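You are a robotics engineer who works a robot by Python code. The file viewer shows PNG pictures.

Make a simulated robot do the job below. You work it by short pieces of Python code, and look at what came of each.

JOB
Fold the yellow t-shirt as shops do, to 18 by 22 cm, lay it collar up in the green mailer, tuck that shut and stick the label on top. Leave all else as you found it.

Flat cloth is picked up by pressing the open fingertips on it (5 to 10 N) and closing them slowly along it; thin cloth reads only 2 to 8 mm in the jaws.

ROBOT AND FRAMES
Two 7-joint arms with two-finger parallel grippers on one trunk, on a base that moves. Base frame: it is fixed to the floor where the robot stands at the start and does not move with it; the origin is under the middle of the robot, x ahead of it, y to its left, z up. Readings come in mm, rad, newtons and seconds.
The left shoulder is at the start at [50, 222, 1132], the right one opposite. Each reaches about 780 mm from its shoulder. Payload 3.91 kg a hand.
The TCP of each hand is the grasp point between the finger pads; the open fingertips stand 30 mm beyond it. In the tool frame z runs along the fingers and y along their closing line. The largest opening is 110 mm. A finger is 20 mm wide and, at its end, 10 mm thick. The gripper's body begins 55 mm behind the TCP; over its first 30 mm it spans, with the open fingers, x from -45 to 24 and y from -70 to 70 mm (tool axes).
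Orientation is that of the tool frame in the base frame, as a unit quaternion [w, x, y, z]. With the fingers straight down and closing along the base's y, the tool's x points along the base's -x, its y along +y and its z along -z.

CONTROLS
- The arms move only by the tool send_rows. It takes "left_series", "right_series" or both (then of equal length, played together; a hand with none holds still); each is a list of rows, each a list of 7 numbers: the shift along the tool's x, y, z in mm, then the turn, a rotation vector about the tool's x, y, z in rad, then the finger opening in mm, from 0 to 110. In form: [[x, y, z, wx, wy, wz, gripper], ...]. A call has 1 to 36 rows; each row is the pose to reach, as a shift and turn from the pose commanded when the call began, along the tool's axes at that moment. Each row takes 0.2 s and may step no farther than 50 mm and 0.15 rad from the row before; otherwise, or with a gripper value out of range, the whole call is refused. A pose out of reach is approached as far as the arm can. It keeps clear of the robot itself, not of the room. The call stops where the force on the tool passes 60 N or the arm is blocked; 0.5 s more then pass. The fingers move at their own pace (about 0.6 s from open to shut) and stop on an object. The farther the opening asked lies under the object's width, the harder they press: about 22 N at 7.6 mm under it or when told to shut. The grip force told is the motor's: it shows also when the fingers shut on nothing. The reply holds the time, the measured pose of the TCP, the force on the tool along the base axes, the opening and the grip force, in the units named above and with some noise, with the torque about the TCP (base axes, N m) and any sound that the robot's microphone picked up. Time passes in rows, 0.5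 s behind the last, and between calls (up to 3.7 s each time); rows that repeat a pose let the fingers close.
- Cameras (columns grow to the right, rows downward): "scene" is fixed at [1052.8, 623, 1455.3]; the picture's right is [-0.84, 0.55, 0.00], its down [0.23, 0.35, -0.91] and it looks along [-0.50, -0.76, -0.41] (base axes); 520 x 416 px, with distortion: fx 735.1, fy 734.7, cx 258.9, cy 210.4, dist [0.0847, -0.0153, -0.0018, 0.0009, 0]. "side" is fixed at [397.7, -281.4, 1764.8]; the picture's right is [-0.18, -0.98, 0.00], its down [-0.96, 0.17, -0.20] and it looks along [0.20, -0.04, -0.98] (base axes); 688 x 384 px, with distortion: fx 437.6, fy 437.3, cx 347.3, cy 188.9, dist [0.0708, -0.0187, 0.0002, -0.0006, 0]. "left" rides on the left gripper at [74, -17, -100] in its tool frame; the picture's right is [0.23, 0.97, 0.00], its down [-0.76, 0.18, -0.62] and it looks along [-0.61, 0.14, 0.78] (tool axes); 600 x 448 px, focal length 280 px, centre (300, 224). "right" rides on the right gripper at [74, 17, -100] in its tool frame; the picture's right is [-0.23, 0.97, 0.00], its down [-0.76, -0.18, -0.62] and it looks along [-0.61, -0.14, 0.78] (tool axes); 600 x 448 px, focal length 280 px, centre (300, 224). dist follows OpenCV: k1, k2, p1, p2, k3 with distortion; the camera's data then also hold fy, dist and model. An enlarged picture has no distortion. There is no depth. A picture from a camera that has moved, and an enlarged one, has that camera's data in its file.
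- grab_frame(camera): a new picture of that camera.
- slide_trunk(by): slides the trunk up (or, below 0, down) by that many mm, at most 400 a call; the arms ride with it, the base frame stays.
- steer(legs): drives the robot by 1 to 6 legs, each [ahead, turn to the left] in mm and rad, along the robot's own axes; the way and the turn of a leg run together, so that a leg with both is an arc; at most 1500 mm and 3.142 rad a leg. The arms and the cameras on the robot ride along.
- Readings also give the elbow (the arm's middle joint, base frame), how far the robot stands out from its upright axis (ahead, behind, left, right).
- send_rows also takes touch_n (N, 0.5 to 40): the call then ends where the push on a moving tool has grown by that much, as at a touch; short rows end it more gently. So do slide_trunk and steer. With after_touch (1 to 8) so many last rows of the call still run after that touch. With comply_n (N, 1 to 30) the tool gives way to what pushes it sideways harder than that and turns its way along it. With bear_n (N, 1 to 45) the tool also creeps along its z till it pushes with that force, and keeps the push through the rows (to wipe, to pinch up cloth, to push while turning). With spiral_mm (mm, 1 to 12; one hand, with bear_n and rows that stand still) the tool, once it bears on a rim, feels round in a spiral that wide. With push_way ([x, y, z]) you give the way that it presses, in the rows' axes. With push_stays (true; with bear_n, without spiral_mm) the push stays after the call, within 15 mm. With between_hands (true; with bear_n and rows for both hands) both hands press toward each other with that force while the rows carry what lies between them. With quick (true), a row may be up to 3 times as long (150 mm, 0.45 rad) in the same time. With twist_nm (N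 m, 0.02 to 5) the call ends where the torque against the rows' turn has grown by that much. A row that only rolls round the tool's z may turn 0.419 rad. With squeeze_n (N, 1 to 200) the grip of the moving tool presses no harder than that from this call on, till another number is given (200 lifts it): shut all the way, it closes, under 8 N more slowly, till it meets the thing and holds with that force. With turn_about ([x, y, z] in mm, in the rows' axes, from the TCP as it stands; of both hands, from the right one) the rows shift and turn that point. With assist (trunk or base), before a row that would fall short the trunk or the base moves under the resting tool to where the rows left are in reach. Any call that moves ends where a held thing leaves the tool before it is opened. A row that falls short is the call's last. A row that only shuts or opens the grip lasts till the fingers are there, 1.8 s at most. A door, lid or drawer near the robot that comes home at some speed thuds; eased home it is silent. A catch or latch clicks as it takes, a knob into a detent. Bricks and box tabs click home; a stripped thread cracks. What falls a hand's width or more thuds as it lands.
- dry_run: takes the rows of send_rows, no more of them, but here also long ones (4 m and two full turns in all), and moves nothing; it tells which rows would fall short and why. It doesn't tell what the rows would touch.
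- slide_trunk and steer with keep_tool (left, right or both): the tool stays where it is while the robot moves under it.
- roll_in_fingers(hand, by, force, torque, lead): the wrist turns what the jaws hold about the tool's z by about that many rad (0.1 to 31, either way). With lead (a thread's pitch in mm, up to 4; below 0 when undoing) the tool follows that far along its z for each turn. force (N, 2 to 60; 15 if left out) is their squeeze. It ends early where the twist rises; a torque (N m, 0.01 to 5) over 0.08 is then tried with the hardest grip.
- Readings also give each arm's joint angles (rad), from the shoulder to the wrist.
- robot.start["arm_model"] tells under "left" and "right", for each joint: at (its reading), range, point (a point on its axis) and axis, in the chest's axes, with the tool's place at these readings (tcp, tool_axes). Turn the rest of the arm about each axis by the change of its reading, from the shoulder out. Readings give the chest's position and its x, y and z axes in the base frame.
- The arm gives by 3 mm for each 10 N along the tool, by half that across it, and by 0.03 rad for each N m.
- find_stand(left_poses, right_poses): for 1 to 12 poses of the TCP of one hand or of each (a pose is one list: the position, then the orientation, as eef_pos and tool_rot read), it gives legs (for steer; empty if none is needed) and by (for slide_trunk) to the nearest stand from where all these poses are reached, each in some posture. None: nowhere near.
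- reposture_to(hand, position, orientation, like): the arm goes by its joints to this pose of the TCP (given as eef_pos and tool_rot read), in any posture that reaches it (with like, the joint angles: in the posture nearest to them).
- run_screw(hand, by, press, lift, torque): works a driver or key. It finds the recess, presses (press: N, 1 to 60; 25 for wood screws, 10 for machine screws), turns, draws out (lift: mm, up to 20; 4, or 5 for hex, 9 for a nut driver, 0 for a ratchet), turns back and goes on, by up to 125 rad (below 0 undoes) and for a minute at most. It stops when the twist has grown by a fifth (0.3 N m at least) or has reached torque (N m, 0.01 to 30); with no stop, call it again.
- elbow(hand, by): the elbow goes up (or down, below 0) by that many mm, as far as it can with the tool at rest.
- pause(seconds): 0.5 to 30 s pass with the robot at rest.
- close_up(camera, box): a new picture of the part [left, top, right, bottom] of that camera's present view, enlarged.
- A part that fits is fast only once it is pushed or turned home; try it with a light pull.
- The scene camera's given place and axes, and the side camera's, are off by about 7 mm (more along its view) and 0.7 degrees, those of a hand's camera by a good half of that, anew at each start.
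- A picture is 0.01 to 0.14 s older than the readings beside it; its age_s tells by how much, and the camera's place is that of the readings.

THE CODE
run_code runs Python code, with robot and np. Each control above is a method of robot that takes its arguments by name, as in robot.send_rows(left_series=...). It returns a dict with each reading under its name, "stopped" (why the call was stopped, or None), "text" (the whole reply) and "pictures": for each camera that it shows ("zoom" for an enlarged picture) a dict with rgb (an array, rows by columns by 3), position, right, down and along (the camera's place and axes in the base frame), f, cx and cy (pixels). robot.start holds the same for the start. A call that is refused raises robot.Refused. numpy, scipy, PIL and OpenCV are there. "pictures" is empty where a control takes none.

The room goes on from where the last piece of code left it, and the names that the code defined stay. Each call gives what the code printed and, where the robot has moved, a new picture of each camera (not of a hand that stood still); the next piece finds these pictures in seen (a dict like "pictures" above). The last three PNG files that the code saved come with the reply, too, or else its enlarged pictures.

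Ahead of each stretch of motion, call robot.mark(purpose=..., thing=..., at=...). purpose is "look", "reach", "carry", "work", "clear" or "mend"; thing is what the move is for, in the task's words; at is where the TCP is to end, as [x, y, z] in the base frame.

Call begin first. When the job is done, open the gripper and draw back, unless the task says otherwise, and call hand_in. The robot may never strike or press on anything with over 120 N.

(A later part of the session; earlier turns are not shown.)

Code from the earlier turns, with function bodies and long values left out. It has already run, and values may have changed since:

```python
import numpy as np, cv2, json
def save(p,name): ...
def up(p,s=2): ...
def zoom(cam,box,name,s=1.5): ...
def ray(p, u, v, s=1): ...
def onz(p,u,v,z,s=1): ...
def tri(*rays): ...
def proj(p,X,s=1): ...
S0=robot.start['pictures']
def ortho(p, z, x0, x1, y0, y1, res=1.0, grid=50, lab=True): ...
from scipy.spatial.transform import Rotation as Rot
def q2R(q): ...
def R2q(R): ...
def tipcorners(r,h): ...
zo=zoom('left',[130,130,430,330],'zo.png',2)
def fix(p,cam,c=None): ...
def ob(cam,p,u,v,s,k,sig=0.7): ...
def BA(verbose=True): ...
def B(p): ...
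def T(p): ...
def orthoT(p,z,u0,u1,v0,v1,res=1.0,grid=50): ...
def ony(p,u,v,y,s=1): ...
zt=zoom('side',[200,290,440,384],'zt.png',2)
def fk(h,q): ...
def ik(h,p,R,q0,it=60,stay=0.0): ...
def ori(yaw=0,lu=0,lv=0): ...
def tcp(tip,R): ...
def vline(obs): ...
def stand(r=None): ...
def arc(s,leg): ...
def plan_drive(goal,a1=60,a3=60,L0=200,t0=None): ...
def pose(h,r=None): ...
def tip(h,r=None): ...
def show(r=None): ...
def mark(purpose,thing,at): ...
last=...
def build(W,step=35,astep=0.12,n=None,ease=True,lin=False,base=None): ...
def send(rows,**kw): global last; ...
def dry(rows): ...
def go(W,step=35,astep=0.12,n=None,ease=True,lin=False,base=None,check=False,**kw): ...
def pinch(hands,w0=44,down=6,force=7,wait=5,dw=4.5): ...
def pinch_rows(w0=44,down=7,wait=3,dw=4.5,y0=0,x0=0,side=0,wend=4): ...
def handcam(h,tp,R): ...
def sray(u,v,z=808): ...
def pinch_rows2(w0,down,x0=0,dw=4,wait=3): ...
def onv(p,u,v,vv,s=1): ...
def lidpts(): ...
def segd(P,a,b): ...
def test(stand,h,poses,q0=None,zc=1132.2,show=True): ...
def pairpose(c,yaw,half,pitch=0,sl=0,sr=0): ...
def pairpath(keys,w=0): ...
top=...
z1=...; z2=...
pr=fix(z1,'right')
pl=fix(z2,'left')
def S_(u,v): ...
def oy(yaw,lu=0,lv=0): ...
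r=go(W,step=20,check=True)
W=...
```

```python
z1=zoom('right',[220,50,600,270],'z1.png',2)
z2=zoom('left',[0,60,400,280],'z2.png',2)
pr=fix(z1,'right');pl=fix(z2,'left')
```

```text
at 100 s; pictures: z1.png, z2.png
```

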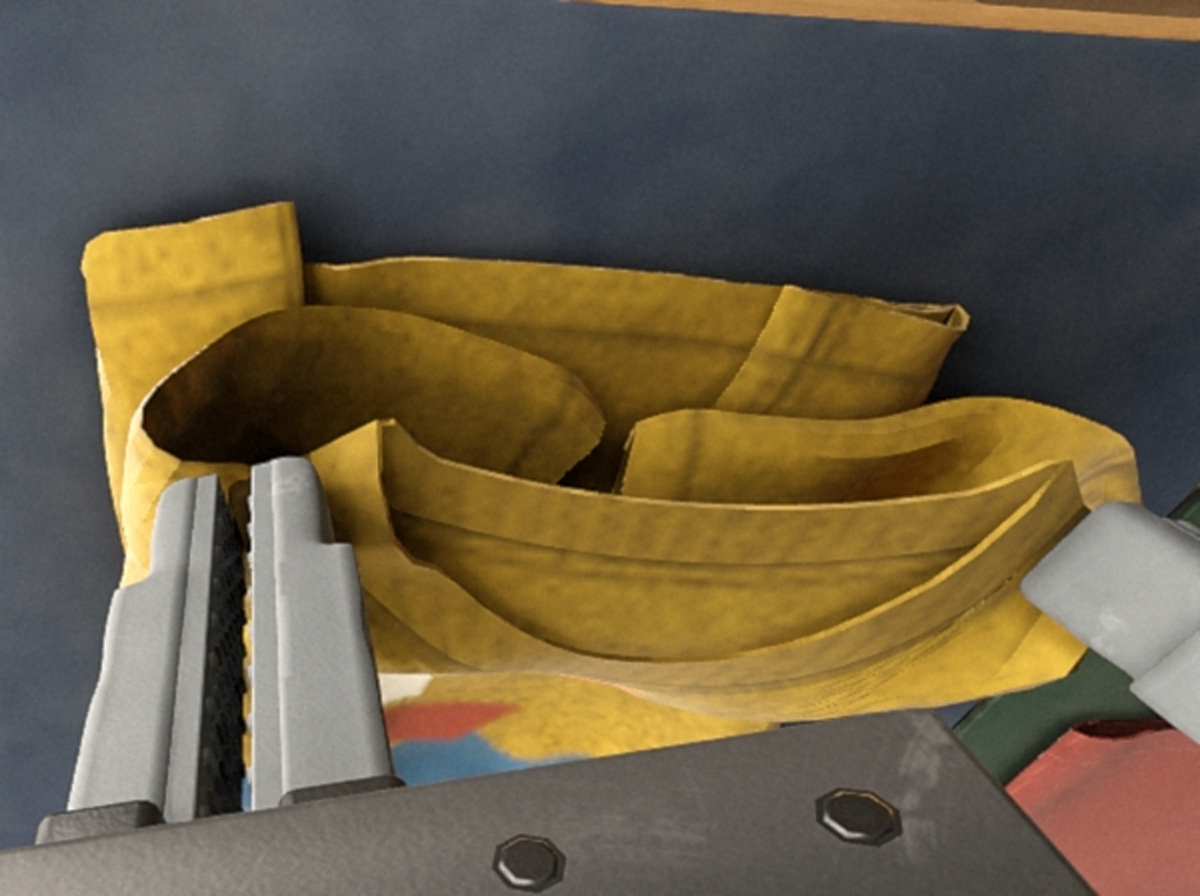

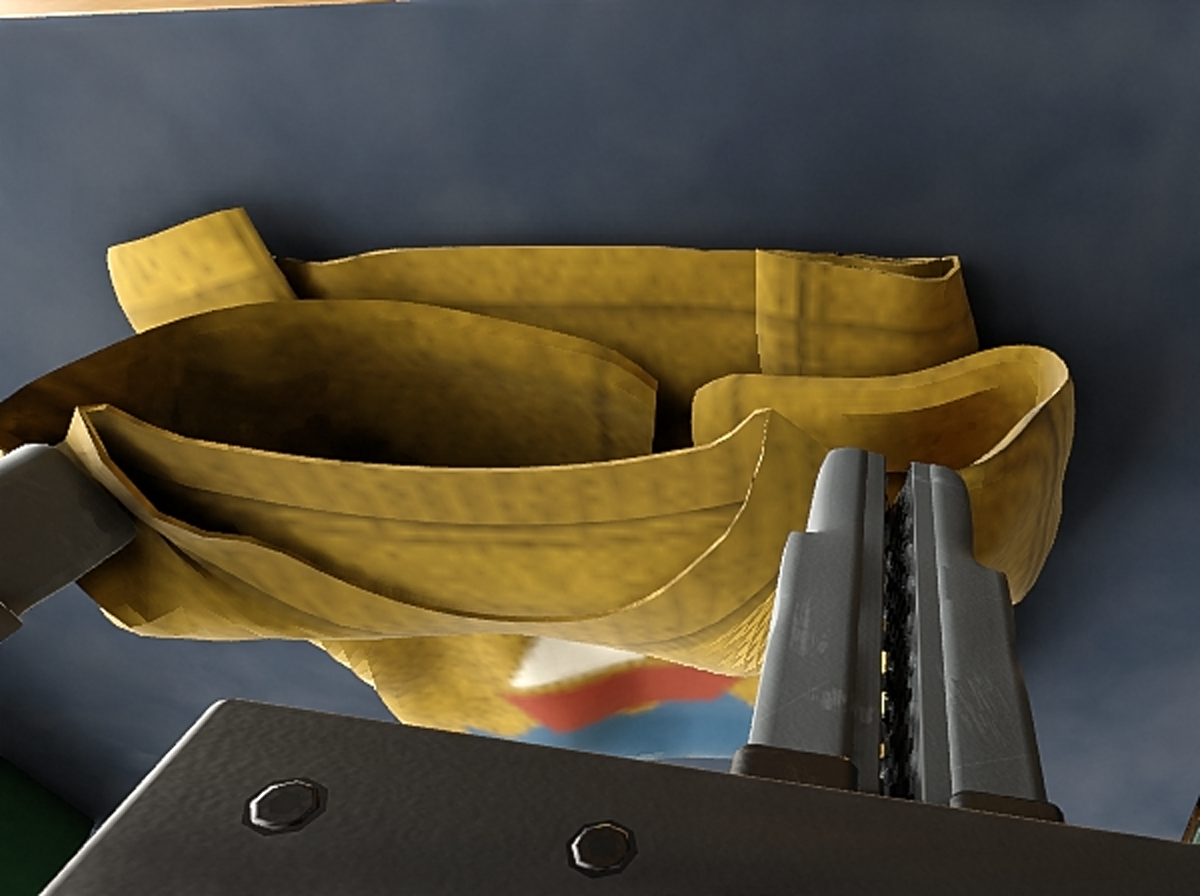

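```python
W={'left':[((528,452,950),oy(-8,-6),0),((590,452,990),oy(-3,-4),0),((640,452,1000),oy(0,-3),0)],'right':[((528,296,950),oy(8,-7),0),((590,296,990),oy(3,-5),0),((640,296,1000),oy(0,-3),0)]}
r=go(W,step=22,check=True)
legs=plan_drive((290,298,0),a1=25,a3=25,L0=120);print(legs)
s=stand();ql=last['left_joint angles'];qr=last['right_joint angles']
for l in [[0,0]]+legs:
    s=arc(s,l);print(np.array(s))
    ql=test(s,'left',[((640,452,1000),oy(0,-3))],q0=ql);qr=test(s,'right',[((640,296,1000),oy(0,-3))],q0=qr)
test(s,'right',[((760,296,970),oy(0,10)),((850,296,880),oy(0,3)),((876,296,820),oy(0,-3))],q0=qr)
test(s,'left',[((760,452,970),oy(0,10)),((850,452,880),oy(0,10)),((876,452,820),oy(0,10))],q0=ql)
```

```text
rows 12
DRY every row is in reach
[[25.0, 0.42254393868146645], [114.96809264221692, 0.0], [25.0, -0.4401564965603891]]
[137.6 238.    1. ]
left (640, 452, 1000) err 0 0.00 [1.97, 0.68, -1.87, 1.51, -1.3, 1.51, -2.38] elbow [ 407.2  637.5 1220.8] lid clr 326
right (640, 296, 1000) err 0 0.00 [1.78, -0.02, -1.59, 1.06, 1.72, -1.63, 1.1] elbow [ 481.9   48.6 1192.7] lid clr 166
[161.8 243.6  25.2]
left (640, 452, 1000) err 0 0.00 [1.87, 0.06, -1.77, 1.07, -1.25, 1.51, -2.6] elbow [ 372.3  585.3 1216.6] lid clr 326
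right (640, 296, 1000) err 0 0.00 [1.82, 0.67, -1.61, 1.73, 1.73, -1.65, 1.5] elbow [ 589.2   11.2 1191.8] lid clr 96
[265.8 292.6  25.2]
left (640, 452, 1000) err 0 0.00 [1.97, 0.22, -1.75, 1.65, -1.23, 1.43, -2.2] elbow [ 443.7  672.6 1243.6] lid clr 326
right (640, 296, 1000) err 0 0.00 [1.87, 0.84, -1.57, 2.2, 1.82, -1.65, 1.81] elbow [ 679.4   12.7 1195.9] lid clr 11
[290. 298.   0.]
left (640, 452, 1000) err 0 0.00 [2.11, 0.81, -1.85, 2.17, -1.25, 1.46, -1.85] elbow [ 530.4  722.8 1240.2] lid clr 326
right (640, 296, 1000) err 0 0.00 [1.84, 0.3, -1.54, 1.9, 1.79, -1.59, 1.61] elbow [ 620.     7.4 1209.1] lid clr 68
right (760, 296, 970) err 0 0.00 [1.7, 0.13, -1.6, 1.16, 1.85, -1.7, 1.05] elbow [ 635.2   58.  1171.4] lid clr 40
right (850, 296, 880) err 0 0.00 [1.55, -0.07, -1.68, 0.66, 1.68, -1.52, 0.73] elbow [ 635.2  117.7 1123.2] lid clr 20
right (876, 296, 820) err 0 0.00 [1.44, -0.14, -1.73, 0.52, 1.6, -1.35, 0.67] elbow [ 629.1  136.7 1091.2] lid clr 32
left (760, 452, 970) err 0 0.00 [1.9, 0.53, -1.89, 1.44, -1.14, 1.58, -2.3] elbow [ 594.   654.7 1211.7] lid clr 306
left (850, 452, 880) err 0 0.00 [1.64, 0.25, -1.93, 0.82, -1.2, 1.53, -2.63] elbow [ 632.5  576.7 1146.5] lid clr 323
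left (876, 452, 820) err 0 0.00 [1.45, 0.0, -1.93, 0.26, -1.21, 1.53, -2.9] elbow [ 634.7  502.2 1089.7] lid clr 317
at 100 s; pictures: scene, side
```

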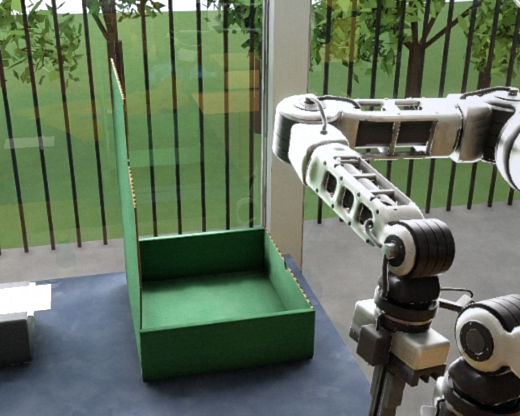

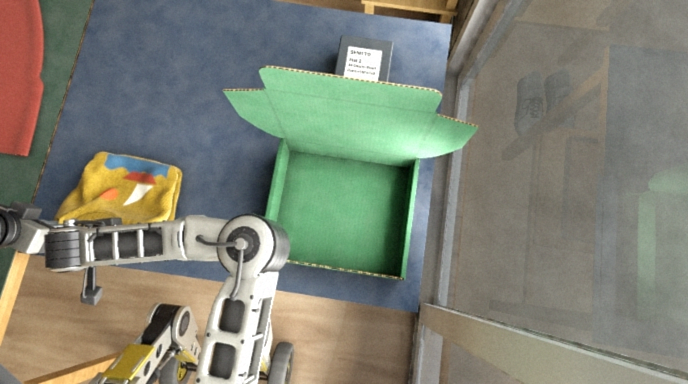

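```python
for n,a,b in (('R fold',(85,248),(109,250)),('R seam',(294,203),(244,208)),('L seam',(786,286),(756,250)),('L fold',(968,318),(959,257)),('R sleeve tip',(604,425),(656,385)),('L sleeve tip',(634,423),(696,390))):
    X,e=tri(ray(pr,*a,2),ray(pl,*b,2));print(n,T(X),e)
for legs in ([[15,0.85],[52,0],[30,-0.87],[68,0]],[[20,0.6],[80,0],[25,-0.62],[45,0]]):
    s=stand();ql=last['left_joint angles'];qr=last['right_joint angles']
    for l in legs:
        s=arc(s,l);print(np.array(s))
        ql=test(s,'left',[((640,452,1000),oy(0,-3))],q0=ql);qr=test(s,'right',[((640,296,1000),oy(0,-3))],q0=qr)
```

```text
R fold [470.4 261.9 801.2] [2.0, 2.0]
R seam [458.6 306.1 806.7] [0.7, 0.7]
L seam [472.8 419.9 804.8] [0.4, 0.4]
L fold [477.3 467.1 805. ] [1.6, 1.6]
R sleeve tip [506.6 388.3 808.3] [1.6, 1.6]
L sleeve tip [508.9 397.8 805.4] [0.5, 0.5]
[150.8 244.2  49.7]
left (640, 452, 1000) err 50 0.21 [1.83, -0.36, -1.69, 0.77, -1.28, 1.38, -2.78] elbow [ 278.   546.5 1199.4] lid clr 385
right (640, 296, 1000) err 0 0.00 [1.91, 1.35, -1.63, 2.09, 1.72, -1.77, 1.61] elbow [ 622.2   13.7 1158.9] lid clr 67
[184.4 283.9  49.7]
left (640, 452, 1000) err 42 0.18 [1.86, -0.36, -1.65, 0.89, -1.28, 1.41, -2.65] elbow [ 310.2  584.5 1207.5] lid clr 379
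right (640, 296, 1000) err 0 0.00 [1.95, 1.5, -1.61, 2.27, 1.76, -1.82, 1.66] elbow [ 636.5   16.7 1146.6] lid clr 53
[210.8 296.1  -0.1]
left (640, 452, 1000) err 0 0.00 [2.02, 0.72, -1.84, 1.86, -1.29, 1.49, -2.05] elbow [ 478.   698.4 1229.7] lid clr 326
right (640, 296, 1000) err 0 0.00 [1.82, 0.25, -1.59, 1.59, 1.77, -1.59, 1.34] elbow [ 544.5   20.1 1205.1] lid clr 134
[278.8 295.9  -0.1]
left (640, 452, 1000) err 0 0.00 [2.08, 0.81, -1.82, 2.13, -1.27, 1.48, -1.87] elbow [ 523.3  720.6 1233.5] lid clr 326
right (640, 296, 1000) err 0 0.00 [1.85, 0.29, -1.57, 1.85, 1.8, -1.58, 1.57] elbow [ 607.8    7.9 1212.9] lid clr 80
[156.3 244.1  35.4]
left (640, 452, 1000) err 0 0.00 [1.82, -0.29, -1.72, 0.66, -1.27, 1.58, -2.81] elbow [ 350.3  526.3 1197.8] lid clr 326
right (640, 296, 1000) err 0 0.00 [1.86, 0.95, -1.63, 1.89, 1.73, -1.68, 1.56] elbow [ 607.9   10.1 1184.4] lid clr 80
[221.6 290.5  35.4]
left (640, 452, 1000) err 0 0.00 [1.89, -0.11, -1.69, 1.21, -1.25, 1.5, -2.46] elbow [ 392.5  618.7 1221.6] lid clr 326
right (640, 296, 1000) err 0 0.00 [1.9, 1.11, -1.61, 2.21, 1.79, -1.7, 1.73] elbow [ 656.6   11.3 1180.2] lid clr 33
[245.  297.9  -0.1]
left (640, 452, 1000) err 0 0.00 [2.04, 0.76, -1.82, 2.0, -1.28, 1.49, -1.95] elbow [ 502.   711.5 1230.2] lid clr 326
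right (640, 296, 1000) err 0 0.00 [1.83, 0.28, -1.57, 1.73, 1.77, -1.59, 1.45] elbow [ 576.3   12.2 1206.6] lid clr 107
[290.  297.8  -0.1]
left (640, 452, 1000) err 0 0.00 [2.07, 0.82, -1.81, 2.17, -1.26, 1.49, -1.84] elbow [ 533.1  724.2 1232.8] lid clr 326
right (640, 296, 1000) err 0 0.00 [1.85, 0.29, -1.55, 1.9, 1.8, -1.58, 1.6] elbow [ 618.8    7.5 1212. ] lid clr 70
at 100 s; pictures: none, as the robot has not moved
```

```python
t=fix(zt,'side')
print('knee edges',onz(t,517,690,450,2),onz(t,735,730,450,2),onz(t,700,640,450,2))
l0=fix(S0['left'],'left');r0=fix(S0['right'],'right')
print('leg foot',[T(onz(fix(zo,'left'),u,v,0,2)) for u,v in((967,42),(993,8))])
legs=[[20,0.66],[85,0],[25,-0.678],[48,0]]
s=stand()
for l in legs:
    s=arc(s,l);Rs=Rot.from_euler('z',s[2],degrees=True).as_matrix();print(np.array(s),'knee',Rs@np.array([225,160,0])+[s[0],s[1],0])
mark('mend','yellow t-shirt',(640,452,1030))
go(W,step=22)
```

```text
knee edges [179.7 -70.7 450. ] [ 141.8 -173.1  450. ] [ 186.1 -163.4  450. ]
leg foot [array([491.5, 521. ,   0. ]), array([454. , 520.1,   0. ])]
[156.1 244.7  38.8] knee [231.1 510.4   0. ]
[222.3 297.9  38.8] knee [297.3 563.7   0. ]
[245.4 306.1  -0. ] knee [470.5 466.    0. ]
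[293.4 306.1  -0. ] knee [518.5 466.    0. ]
rows 12
t 103.3 stopped None stand [137.6 238.    1. ] chest z 1132.8
  left tip [641.4 451.1 998.7] z [0.05, -0.0, -1.0] x [-1.0, 0.01, -0.05] w 2.9 gf 22.3 F [-2.1 -3.4 -0.3] elbow [ 410.5  638.4 1218. ] q [1.95, 0.68, -1.86, 1.51, -1.3, 1.52, -2.38]
  right tip [639.8 296.1 999.1] z [0.05, -0.0, -1.0] x [-1.0, -0.0, -0.05] w 4.3 gf 4.5 F [-0.4  0.6 -0.9] elbow [ 485.    47.5 1188. ] q [1.76, -0.02, -1.56, 1.07, 1.68, -1.65, 1.11]
   ["left joints allow a turn about the tool's z of: [0.524, -5.585]", "right joints allow a turn about the tool's z of: [1.92, -4.014]"]
at 104 s; pictures: scene, right, left, side
```

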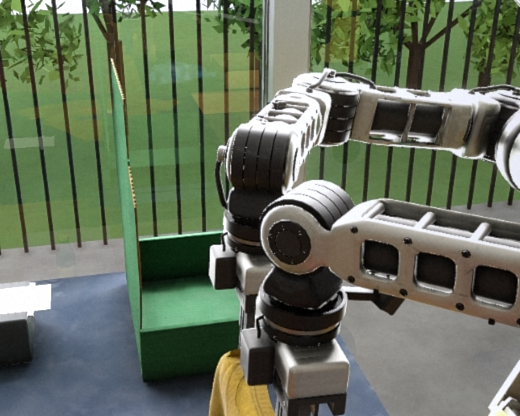

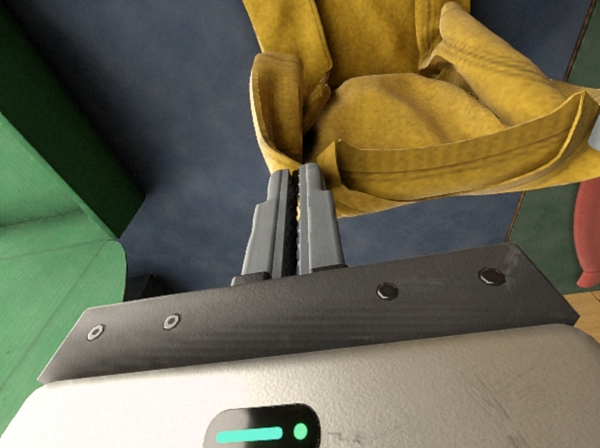

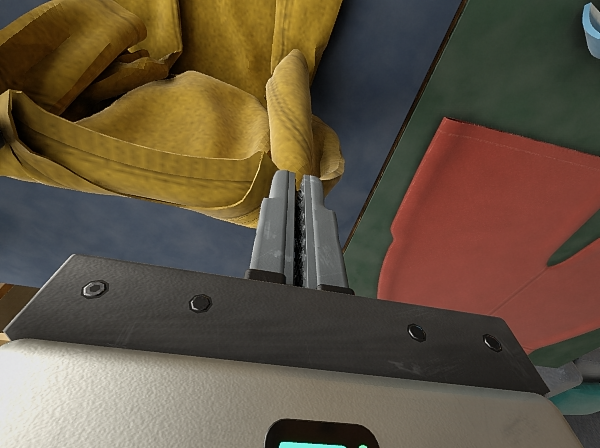

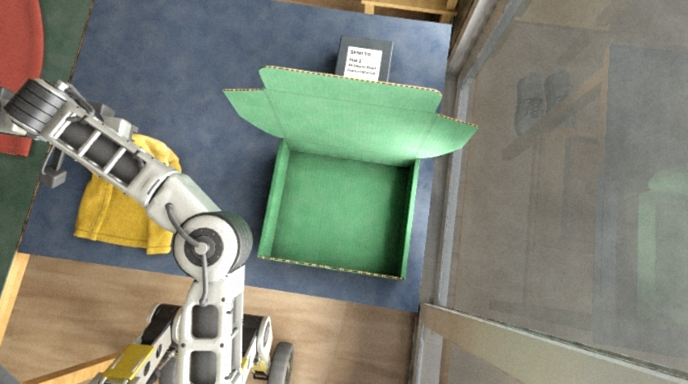

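```python
mark('mend','yellow t-shirt',(641,451,1029))
last=robot.steer(legs=legs,keep_tool='both');show();print(last['stands out'])
```

```text
t 110.5 stopped None stand [157.  244.3  34.9] chest z 1132.5
  left tip [641.  451.5 998.2] z [0.04, -0.01, -1.0] x [-1.0, 0.01, -0.04] w 2.9 gf 22.0 F [-0.5 -1.4 -0.6] elbow [ 352.8  526.5 1197. ] q [1.81, -0.28, -1.72, 0.66, -1.26, 1.58, -2.82]
  right tip [640.2 296.3 999.1] z [0.05, 0.0, -1.0] x [-1.0, 0.0, -0.05] w 4.3 gf 4.2 F [-0.6  2.4 -0.1] elbow [ 607.4   11.4 1180. ] q [1.82, 0.93, -1.6, 1.88, 1.72, -1.69, 1.56]
   ['cut short: leg 1']
[570.0, 290.0, 290.0, 510.0]
at 111 s; pictures: scene, side
```

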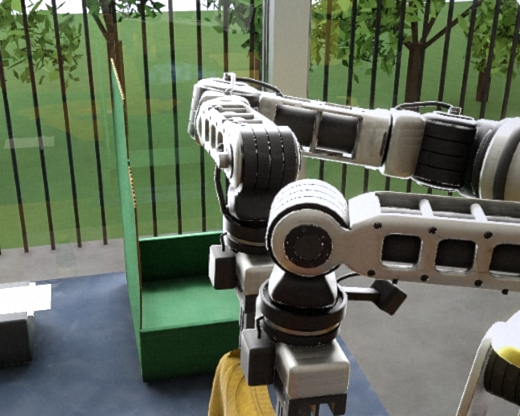

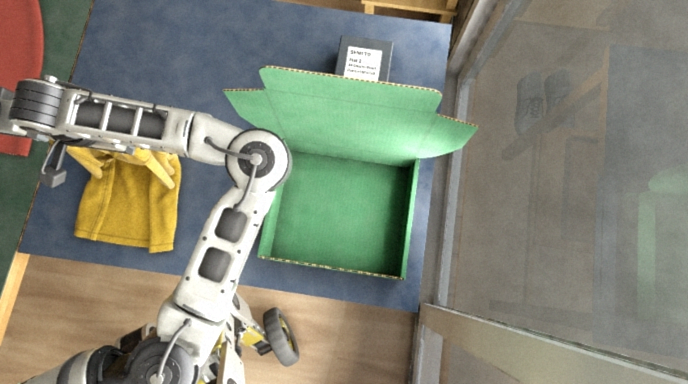

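```python
legs=[[72,0],[60,float(-np.radians(stand()[2]))],[20,0]]
s=stand();ql=last['left_joint angles'];qr=last['right_joint angles']
for l in ([72,0],[30,legs[1][1]/2],[30,legs[1][1]/2],[20,0]):
    s=arc(s,l);print(np.array(s));qr=test(s,'right',[((640,296,1000),oy(0,-3))],q0=qr)
last=robot.steer(legs=legs,keep_tool='both');show();print(last['stands out'])
```

```text
[216.1 285.5  34.9]
right (640, 296, 1000) err 0 0.00 [1.86, 1.08, -1.57, 2.18, 1.78, -1.71, 1.72] elbow [ 653.3   11.4 1177.3] lid clr 36
[242.9 298.7  17.4]
right (640, 296, 1000) err 0 0.00 [1.83, 0.68, -1.56, 2.02, 1.78, -1.64, 1.65] elbow [ 633.5    8.3 1194.9] lid clr 56
[272.4 303.2   0. ]
right (640, 296, 1000) err 0 0.00 [1.82, 0.31, -1.54, 1.85, 1.77, -1.61, 1.55] elbow [ 603.     8.8 1203.3] lid clr 84
[292.4 303.2   0. ]
right (640, 296, 1000) err 0 0.00 [1.82, 0.32, -1.53, 1.92, 1.79, -1.6, 1.61] elbow [ 622.1    7.6 1205.7] lid clr 66
t 119.0 stopped stopped in leg 2: the robot was blocked (the scanner: something stands in the base's way); the commanded pose is now the measured one stand [250.6 295.6  14.8] chest z 1132.3
  left tip [641.1 452.7 998.1] z [0.04, -0.01, -1.0] x [-1.0, 0.01, -0.04] w 2.9 gf 21.6 F [-2.1 -3.1 -1.1] elbow [ 465.3  691.2 1234. ] q [1.95, 0.41, -1.75, 1.74, -1.26, 1.46, -2.12]
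  right tip [640.3 298.9 999.2] z [0.06, -0.0, -1.0] x [-1.0, 0.0, -0.06] w 4.3 gf 3.8 F [-0.2  0.8 -2.1] elbow [ 630.8   11.  1193. ] q [1.81, 0.61, -1.54, 1.99, 1.76, -1.65, 1.64]
   ['stops so far: 1', "stopped in leg 2: the robot was blocked (the scanner: something stands in the base's way); the commanded pose is now the measured one"]
[460.0, 290.0, 380.0, 430.0]
at 119 s; pictures: scene, side
```

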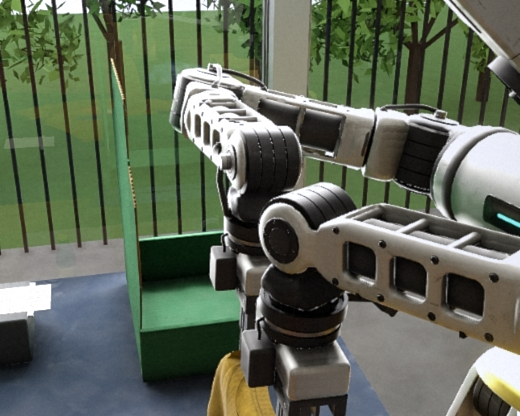

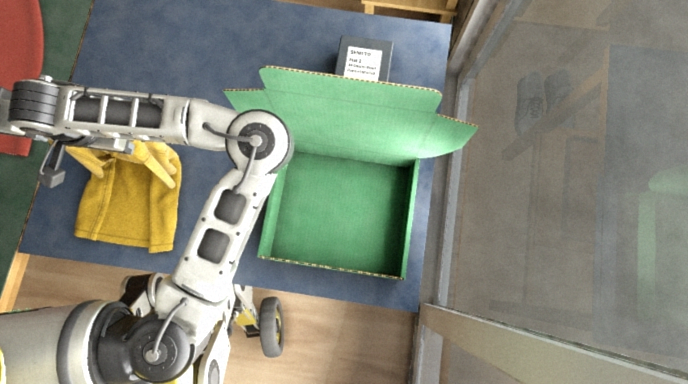

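```python
S=stand()
keysL=[((720,453,988),oy(0,5)),((790,454,945),oy(0,0)),((840,455,880),oy(0,-10)),((866,456,822),oy(0,-19))]
keysR=[((720,298,988),oy(0,8)),((790,299,945),oy(0,8)),((840,300,880),oy(0,3)),((866,301,822),oy(0,-3))]
test(S,'left',keysL);test(S,'right',keysR)
W={'left':[(a,b,0) for a,b in keysL],'right':[(a,b,0) for a,b in keysR]}
r=go(W,step=22,check=True)
top(z=808,u=(400,760))
```

```text
left (720, 453, 988) err 0 0.00 [1.85, 0.18, -1.78, 1.19, -1.2, 1.6, -2.42] elbow [ 509.9  628.8 1211. ] lid clr 307
left (790, 454, 945) err 0 0.00 [1.74, 0.01, -1.81, 0.82, -1.29, 1.51, -2.62] elbow [ 531.4  582.  1176.3] lid clr 302
left (840, 455, 880) err 0 0.00 [1.61, -0.05, -1.86, 0.69, -1.4, 1.26, -2.66] elbow [ 537.7  564.6 1136.7] lid clr 300
left (866, 456, 822) err 0 0.00 [1.5, -0.06, -1.92, 0.68, -1.52, 1.0, -2.6] elbow [ 536.5  563.7 1103.9] lid clr 300
right (720, 298, 988) err 0 0.00 [1.73, 0.53, -1.56, 1.53, 1.84, -1.71, 1.28] elbow [ 644.2   31.3 1175.1] lid clr 40
right (790, 299, 945) err 0 0.00 [1.65, 0.42, -1.6, 1.18, 1.76, -1.67, 1.02] elbow [ 651.7   64.9 1153.7] lid clr 17
right (840, 300, 880) err 0 0.00 [1.55, 0.33, -1.65, 0.96, 1.64, -1.52, 0.88] elbow [ 653.8   90.6 1123.6] lid clr -1
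right (866, 301, 822) err 0 0.00 [1.46, 0.29, -1.69, 0.87, 1.55, -1.34, 0.85] elbow [ 651.6  102.7 1096.2] lid clr 4
rows 17
DRY every row is in reach
at 119 s; pictures: scene, side, o2.png
```

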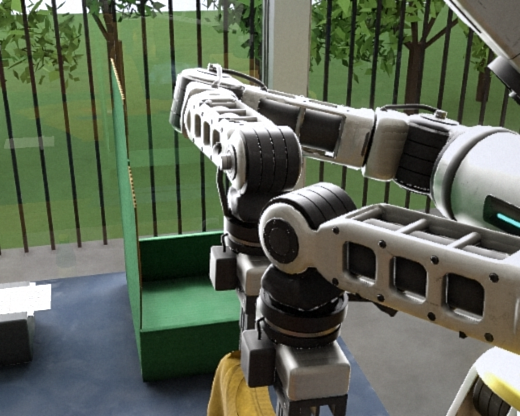

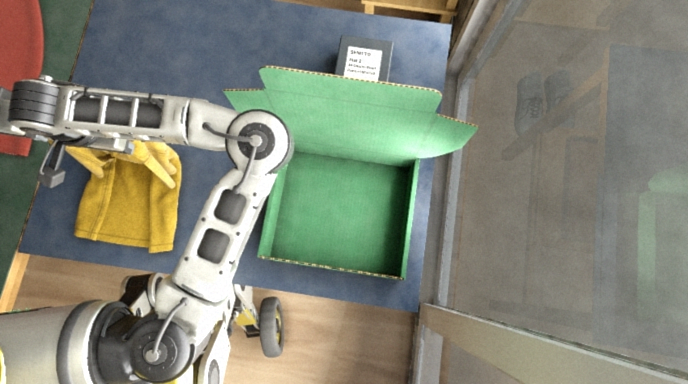

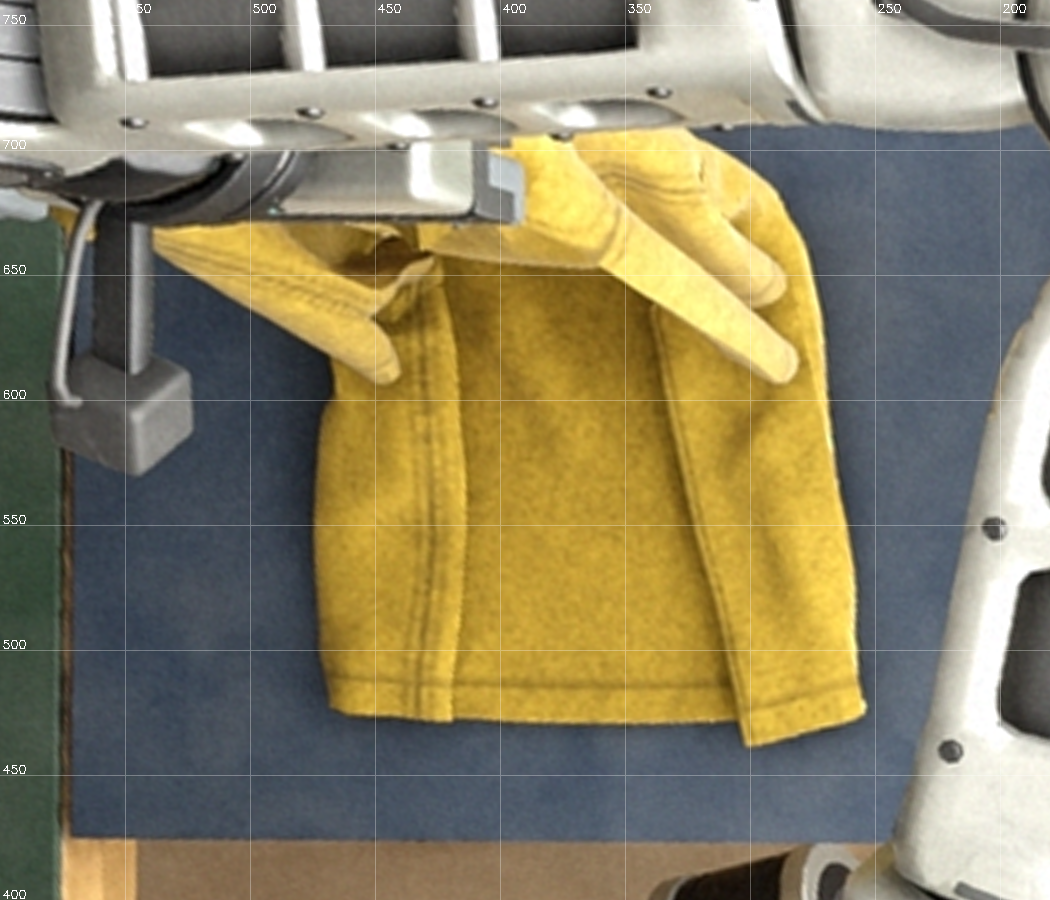

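```python
keysL=[((725,462,992),oy(0,5)),((800,476,950),oy(0,-3)),((855,488,885),oy(0,-14)),((882,494,826),oy(0,-23))]
keysR=[((725,308,992),oy(0,8)),((800,322,950),oy(0,8,5)),((855,334,885),oy(0,0,5)),((882,340,826),oy(0,-8,4))]
test(S,'left',keysL);test(S,'right',keysR)
W={'left':[(a,b,0) for a,b in keysL],'right':[(a,b,0) for a,b in keysR]}
r=go(W,step=22,check=True)
```

```text
left (725, 462, 992) err 0 0.00 [1.86, 0.18, -1.78, 1.16, -1.2, 1.62, -2.45] elbow [ 509.3  630.  1211.5] lid clr 317
left (800, 476, 950) err 0 0.00 [1.75, 0.07, -1.81, 0.86, -1.32, 1.47, -2.63] elbow [ 527.   598.8 1179.5] lid clr 324
left (855, 488, 885) err 0 0.00 [1.61, 0.02, -1.85, 0.73, -1.44, 1.19, -2.69] elbow [ 533.6  587.3 1138.5] lid clr 333
left (882, 494, 826) err 0 0.00 [1.49, 0.02, -1.91, 0.7, -1.55, 0.93, -2.65] elbow [ 532.5  585.7 1102.7] lid clr 338
right (725, 308, 992) err 0 0.00 [1.74, 0.49, -1.56, 1.48, 1.84, -1.72, 1.27] elbow [ 646.1   42.7 1177.2] lid clr 42
right (800, 322, 950) err 0 0.00 [1.67, 0.25, -1.64, 0.97, 1.74, -1.74, 0.99] elbow [ 651.9  114.1 1159.7] lid clr 39
right (855, 334, 885) err 0 0.00 [1.56, 0.12, -1.7, 0.7, 1.61, -1.55, 0.84] elbow [ 647.8  153.4 1127.7] lid clr 45
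right (882, 340, 826) err 0 0.00 [1.47, 0.09, -1.75, 0.66, 1.5, -1.33, 0.85] elbow [ 644.   161.4 1097.9] lid clr 51
rows 17
DRY every row is in reach
at 119 s; pictures: scene, side
```

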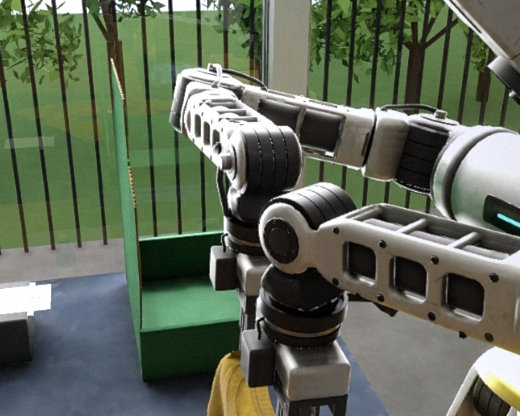

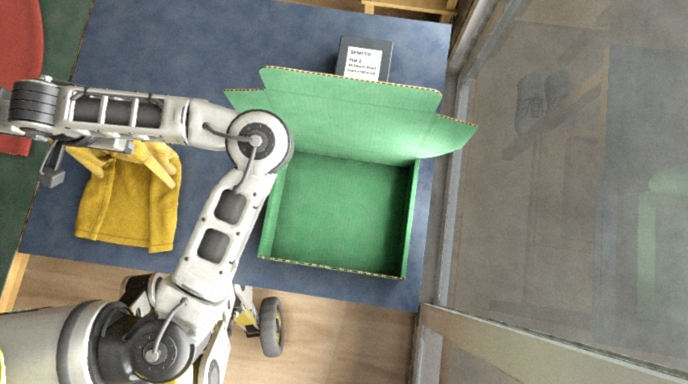

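```python
keysL=[((723,462,992),oy(2,5)),((795,476,950),oy(4,-2)),((848,488,885),oy(6,-12)),((876,494,826),oy(7,-20))]
keysR=[((727,308,992),oy(2,8)),((805,322,950),oy(4,8,5)),((862,334,885),oy(6,-1,5)),((895,340,826),oy(7,-10,4))]
W={'left':[(a,b,0) for a,b in keysL],'right':[(a,b,0) for a,b in keysR]}
r=go(W,step=22,check=True)
def top(name='o2.png',z=808,u=(420,960),v=(180,640),box=(10,20,260,290),res=0.5):
    im=orthoT(fix(robot.close_up(camera='side',box=list(box))['pictures']['zoom'],'side'),z,u[0],u[1],v[0],v[1],res);save(im,name)
if 'every row is in reach' in r['text']:
    mark('mend','yellow t-shirt',(866,494,854))
    go(W,step=22);top()
```

```text
rows 18
DRY every row is in reach
rows 18
t 123.0 stopped None stand [250.6 295.6  14.8] chest z 1130.8
  left tip [875.7 494.5 826.4] z [0.34, 0.04, -0.94] x [-0.93, -0.11, -0.34] w 2.9 gf 21.8 F [-1.3 -3.2 -1.4] elbow [ 531.1  567.8 1099. ] q [1.48, -0.06, -1.89, 0.58, -1.53, 1.02, -2.59]
  right tip [894.6 340.7 825.5] z [0.18, -0.04, -0.98] x [-0.98, -0.13, -0.17] w 4.3 gf 4.1 F [0.4 1.5 0.6] elbow [ 640.4  164.4 1097. ] q [1.47, 0.1, -1.76, 0.62, 1.51, -1.28, 0.7]
   ["left joints allow a turn about the tool's z of: [0.349, -5.585]", "right joints allow a turn about the tool's z of: [2.269, -3.665]", 'stops so far: 1']
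at 123 s; pictures: scene, right, left, side, o2.png
```

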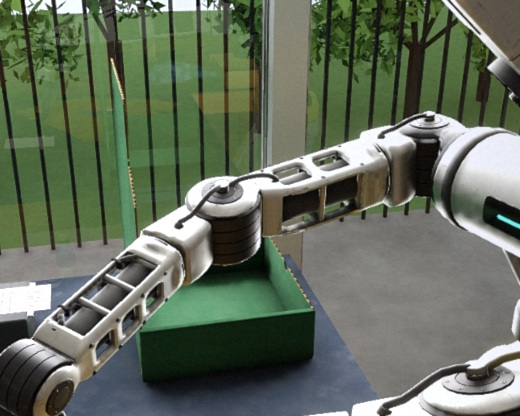

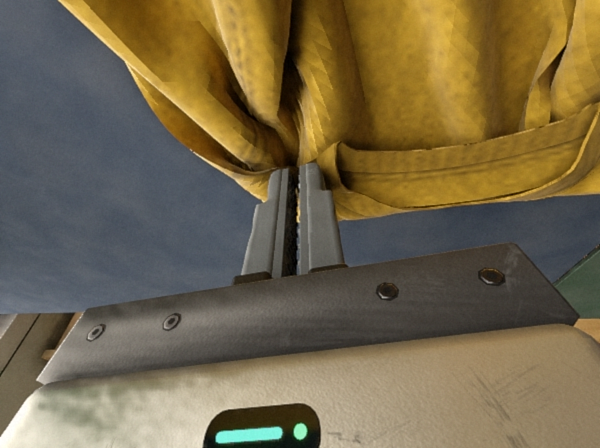

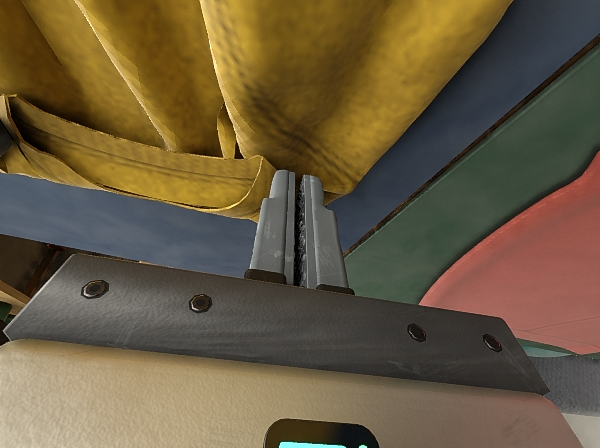

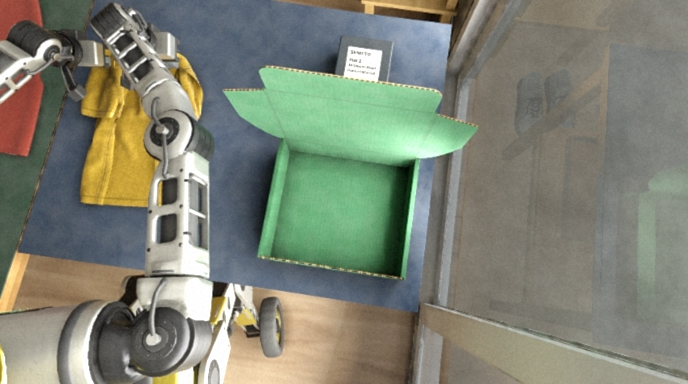

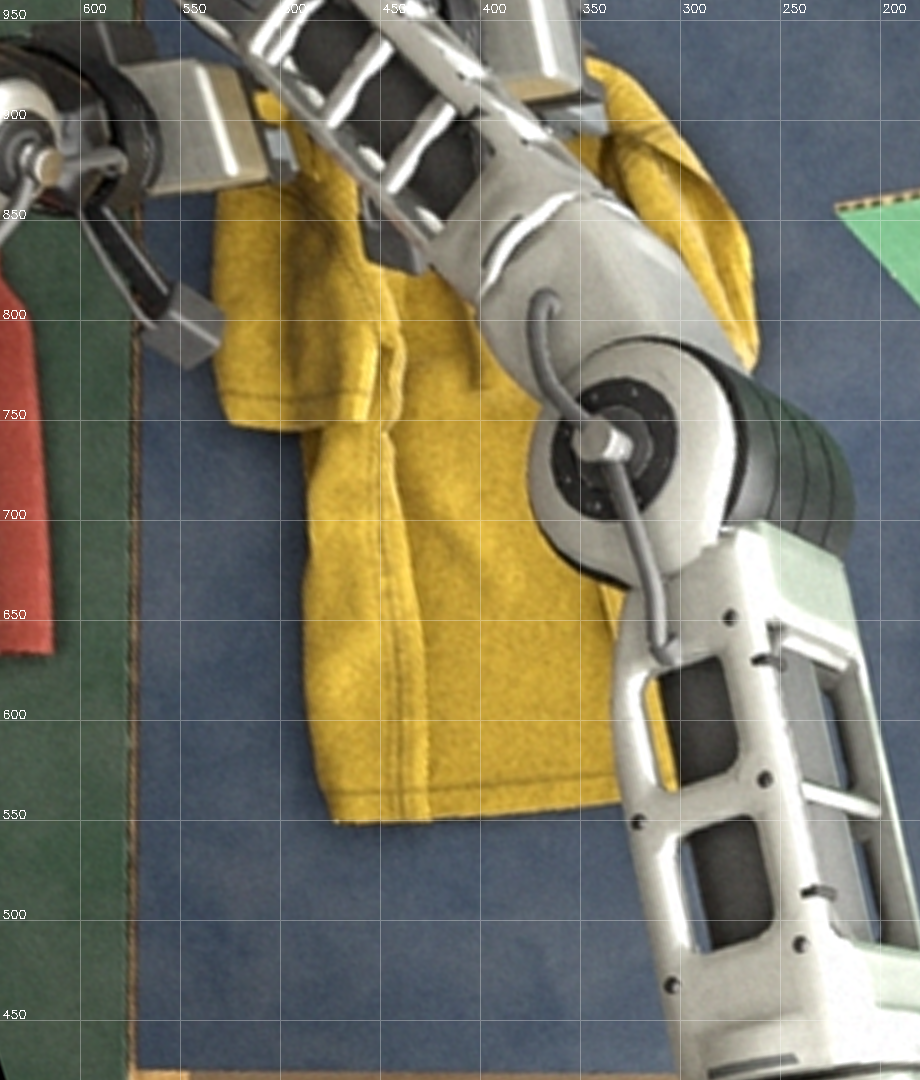

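```python
W={'left':[((880,494,838),oy(7,-21),36),((870,496,900),oy(6,-16),40),((700,520,930),oy(3,0),40),((575,520,900),oy(0,12),40)],
   'right':[((899,340,838),oy(7,-12,4),36),((885,338,900),oy(6,-8,4),40),((720,300,935),oy(3,2,0),40),((575,215,905),oy(0,14,0),40)]}
test(S,'right',[(a,b) for a,b,c in W['right']])
r=go(W,step=36,check=True)
if 'every row is in reach' in r['text']:
    mark('mend','yellow t-shirt',(581,520,930))
    go(W,step=36);top(u=(480,1020),box=(10,0,260,270))
```

```text
right (899, 340, 838) err 0 0.00 [1.49, 0.12, -1.77, 0.7, 1.49, -1.27, 0.75] elbow [ 646.7  153.  1105.6] lid clr 43
right (885, 338, 900) err 0 0.00 [1.6, 0.15, -1.73, 0.75, 1.56, -1.44, 0.76] elbow [ 649.2  146.1 1138.2] lid clr 42
right (720, 300, 935) err 0 0.00 [1.69, 0.56, -1.66, 1.65, 1.71, -1.55, 1.29] elbow [ 644.1   24.1 1162.4] lid clr 35
right (575, 215, 905) err 0 0.00 [1.62, 0.91, -1.68, 2.21, 1.8, -1.5, 1.54] elbow [ 603.7  -71.9 1140.6] lid clr 71
rows 14
DRY every row is in reach
rows 14
t 126.2 stopped None stand [250.6 295.6  14.8] chest z 1132.2
  left tip [575.2 517.8 900.6] z [-0.21, 0.0, -0.98] x [-0.98, -0.01, 0.21] w 40.8 gf 0.1 F [ 0.5 -1.6  1. ] elbow [ 444.7  735.9 1185. ] q [1.8, 0.58, -1.91, 1.85, -1.27, 1.44, -2.2]
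  right tip [574.4 214.3 906.2] z [-0.24, -0.0, -0.97] x [-0.97, -0.01, 0.24] w 40.3 gf 0.1 F [ 0.8  0.6 -0.4] elbow [ 597.8  -71.3 1135. ] q [1.6, 0.93, -1.64, 2.21, 1.79, -1.53, 1.52]
   ["left joints allow a turn about the tool's z of: [0.698, -5.411]", "right joints allow a turn about the tool's z of: [1.571, -4.538]", 'stops so far: 1']
at 126 s; pictures: scene, right, left, side, o2.png
```

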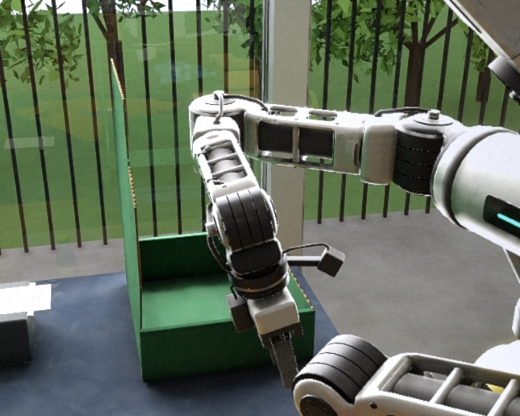

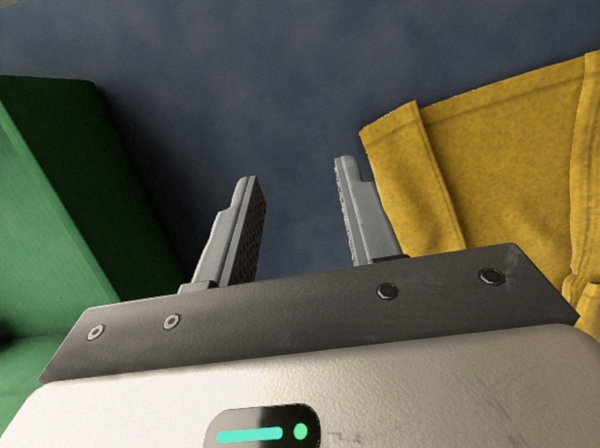

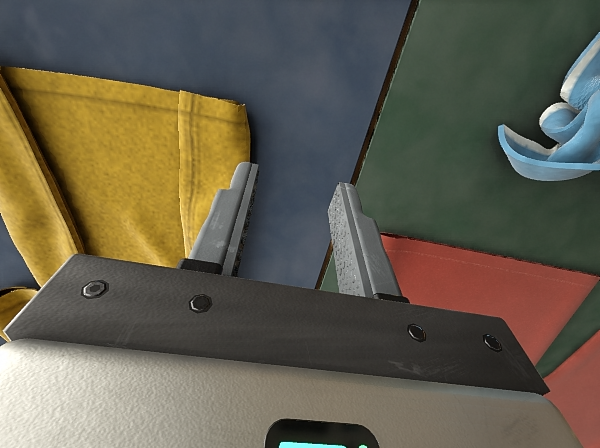

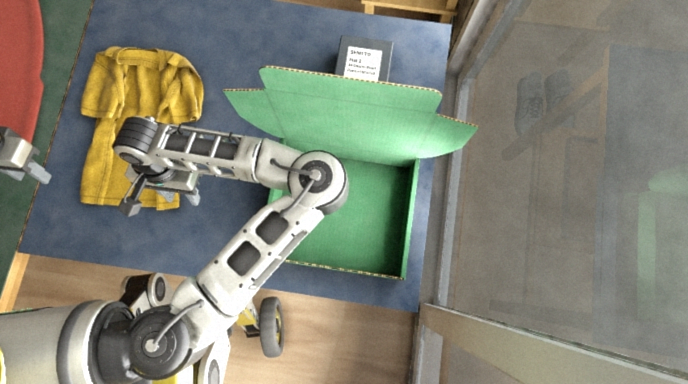

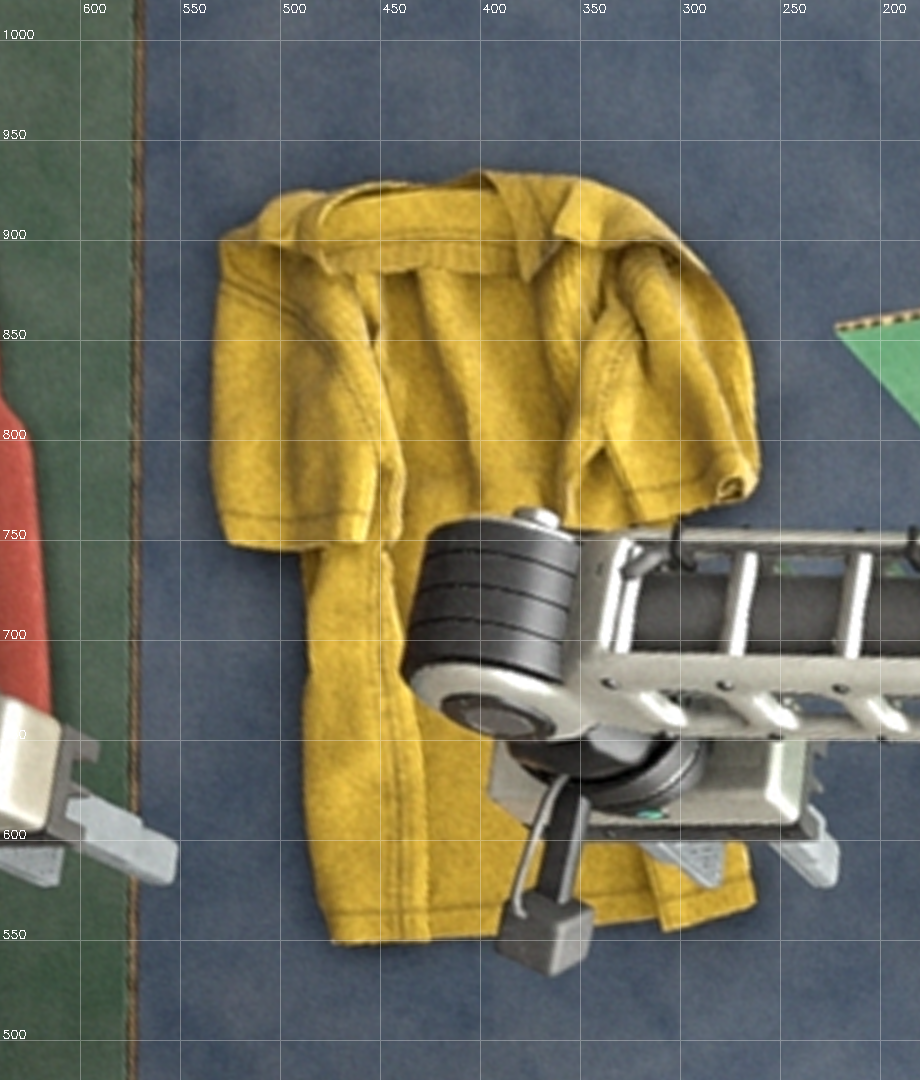

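```python
z1=zoom('left',[120,50,300,185],'z1.png',1.8)
z2=zoom('side',[65,30,215,135],'z2.png',1.8)
pl=fix(seen['left'],'left')
for n,uv in(('seam',(180,91)),('fold',(246,103)),('seam2',(178,140))): print(n,T(onz(pl,*uv,806)))
S=stand()
qr=test(S,'right',[((570,400,805),ori(0,0,-15)),((570,500,815),ori(0,0,-15)),((565,505,803),ori(0,0)),((600,400,1000),ori(30,-10)),((680,220,1180),ori(70,-40)),((700,140,1240),ori(90,-50))])
ql=test(S,'left',[((680,515,880),ori(50,0)),((768,515,803),ori(90,0)),((760,520,1050),ori(90,-15)),((720,490,1260),ori(90,-45)),((700,478,1333),ori(90,-55))])
S2=(138,262,0)
test(S2,'right',[((700,140,1240),ori(90,-50)),((800,135,1228),ori(90,-55)),((620,135,1050),ori(90,-30)),((450,135,880),ori(90,-5)),((520,135,812),ori(90,25))],q0=qr)
test(S2,'left',[((700,478,1333),ori(90,-55)),((800,470,1320),ori(90,-60)),((620,470,1140),ori(90,-30)),((450,470,970),ori(90,0)),((610,470,815),ori(90,25))],q0=ql)
```

```text
seam [550.5 426.8 806. ]
fold [547.4 475.7 806. ]
seam2 [587. 427. 806.]
right (570, 400, 805) err 0 0.00 [1.37, 0.4, -1.78, 2.01, 1.19, -1.15, 1.94] elbow [ 647.    70.3 1072.8] lid clr 42
right (570, 500, 815) err 0 0.00 [1.37, 0.07, -1.72, 1.67, 1.27, -1.18, 1.9] elbow [ 638.5  165.9 1071.2] lid clr 64
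right (565, 505, 803) err 0 0.00 [1.4, -0.14, -1.76, 1.4, 1.43, -1.38, 1.83] elbow [ 617.3  226.4 1079.2] lid clr 117
right (600, 400, 1000) err 0 0.00 [1.8, 0.22, -1.51, 1.88, 1.66, -1.67, 1.39] elbow [ 644.2  123.6 1201.1] lid clr 85
right (680, 220, 1180) err 0 0.00 [2.14, 0.79, -1.31, 2.17, 1.57, -1.93, 0.34] elbow [ 585.8  -49.7 1256.7] lid clr 111
right (700, 140, 1240) err 0 0.00 [2.22, 1.03, -1.24, 2.17, 1.48, -1.94, -0.31] elbow [ 544.3 -111.1 1239.5] lid clr 148
left (680, 515, 880) err 0 0.00 [1.79, 0.45, -1.97, 1.59, -1.37, 1.26, -1.46] elbow [ 475.9  701.5 1183.4] lid clr 358
left (768, 515, 803) err 0 0.00 [1.56, 0.16, -2.01, 0.97, -1.32, 1.21, -1.07] elbow [ 521.1  628.6 1120.8] lid clr 355
left (760, 520, 1050) err 0 0.00 [2.05, 0.39, -1.88, 1.37, -1.28, 1.35, -0.9] elbow [ 462.8  680.3 1257.5] lid clr 389
left (720, 490, 1260) err 0 0.00 [2.44, 0.52, -1.73, 1.63, -1.4, 1.29, -0.67] elbow [ 377.4  694.8 1335.3] lid clr 469
left (700, 478, 1333) err 0 0.00 [2.56, 0.53, -1.68, 1.63, -1.44, 1.29, -0.64] elbow [ 352.9  689.  1354.1] lid clr 504
right (700, 140, 1240) err 0 0.00 [2.05, 0.54, -1.37, 1.6, 1.24, -1.58, -0.54] elbow [ 421.3  -96.8 1258.3] lid clr 231
right (800, 135, 1228) err 0 0.00 [1.96, 0.43, -1.42, 1.27, 1.1, -1.33, -0.7] elbow [ 445.6  -65.  1240.1] lid clr 160
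right (620, 135, 1050) err 0 0.00 [1.78, 0.69, -1.44, 1.99, 1.32, -1.6, -0.29] elbow [ 423.8 -135.  1185.4] lid clr 202
right (450, 135, 880) err 0 0.00 [1.47, 0.77, -1.61, 2.35, 1.36, -1.55, 0.01] elbow [ 414.3 -153.1 1108.5] lid clr 259
right (520, 135, 812) err 0 0.00 [1.34, 0.53, -1.64, 1.52, 1.75, -1.61, -0.58] elbow [ 447.4  -94.  1070.7] lid clr 78
left (700, 478, 1333) err 0 0.00 [2.5, 0.68, -1.81, 1.44, -1.56, 1.31, -0.81] elbow [ 336.9  656.5 1324.8] lid clr 504
left (800, 470, 1320) err 0 0.00 [2.32, 0.51, -1.83, 1.13, -1.64, 1.1, -0.9] elbow [ 387.9  613.  1312.2] lid clr 451
left (620, 470, 1140) err 0 0.00 [2.38, 0.85, -1.89, 1.88, -1.43, 1.42, -0.59] elbow [ 337.7  696.1 1279.3] lid clr 431
left (450, 470, 970) err 0 0.00 [2.21, 1.03, -2.04, 2.33, -1.28, 1.43, -0.37] elbow [ 329.1  729.8 1225.6] lid clr 418
left (610, 470, 815) err 0 0.00 [1.59, 0.42, -2.1, 1.04, -1.05, 1.52, -1.08] elbow [ 466.6  590.6 1128.7] lid clr 311
at 126 s; pictures: z1.png, z2.png
```

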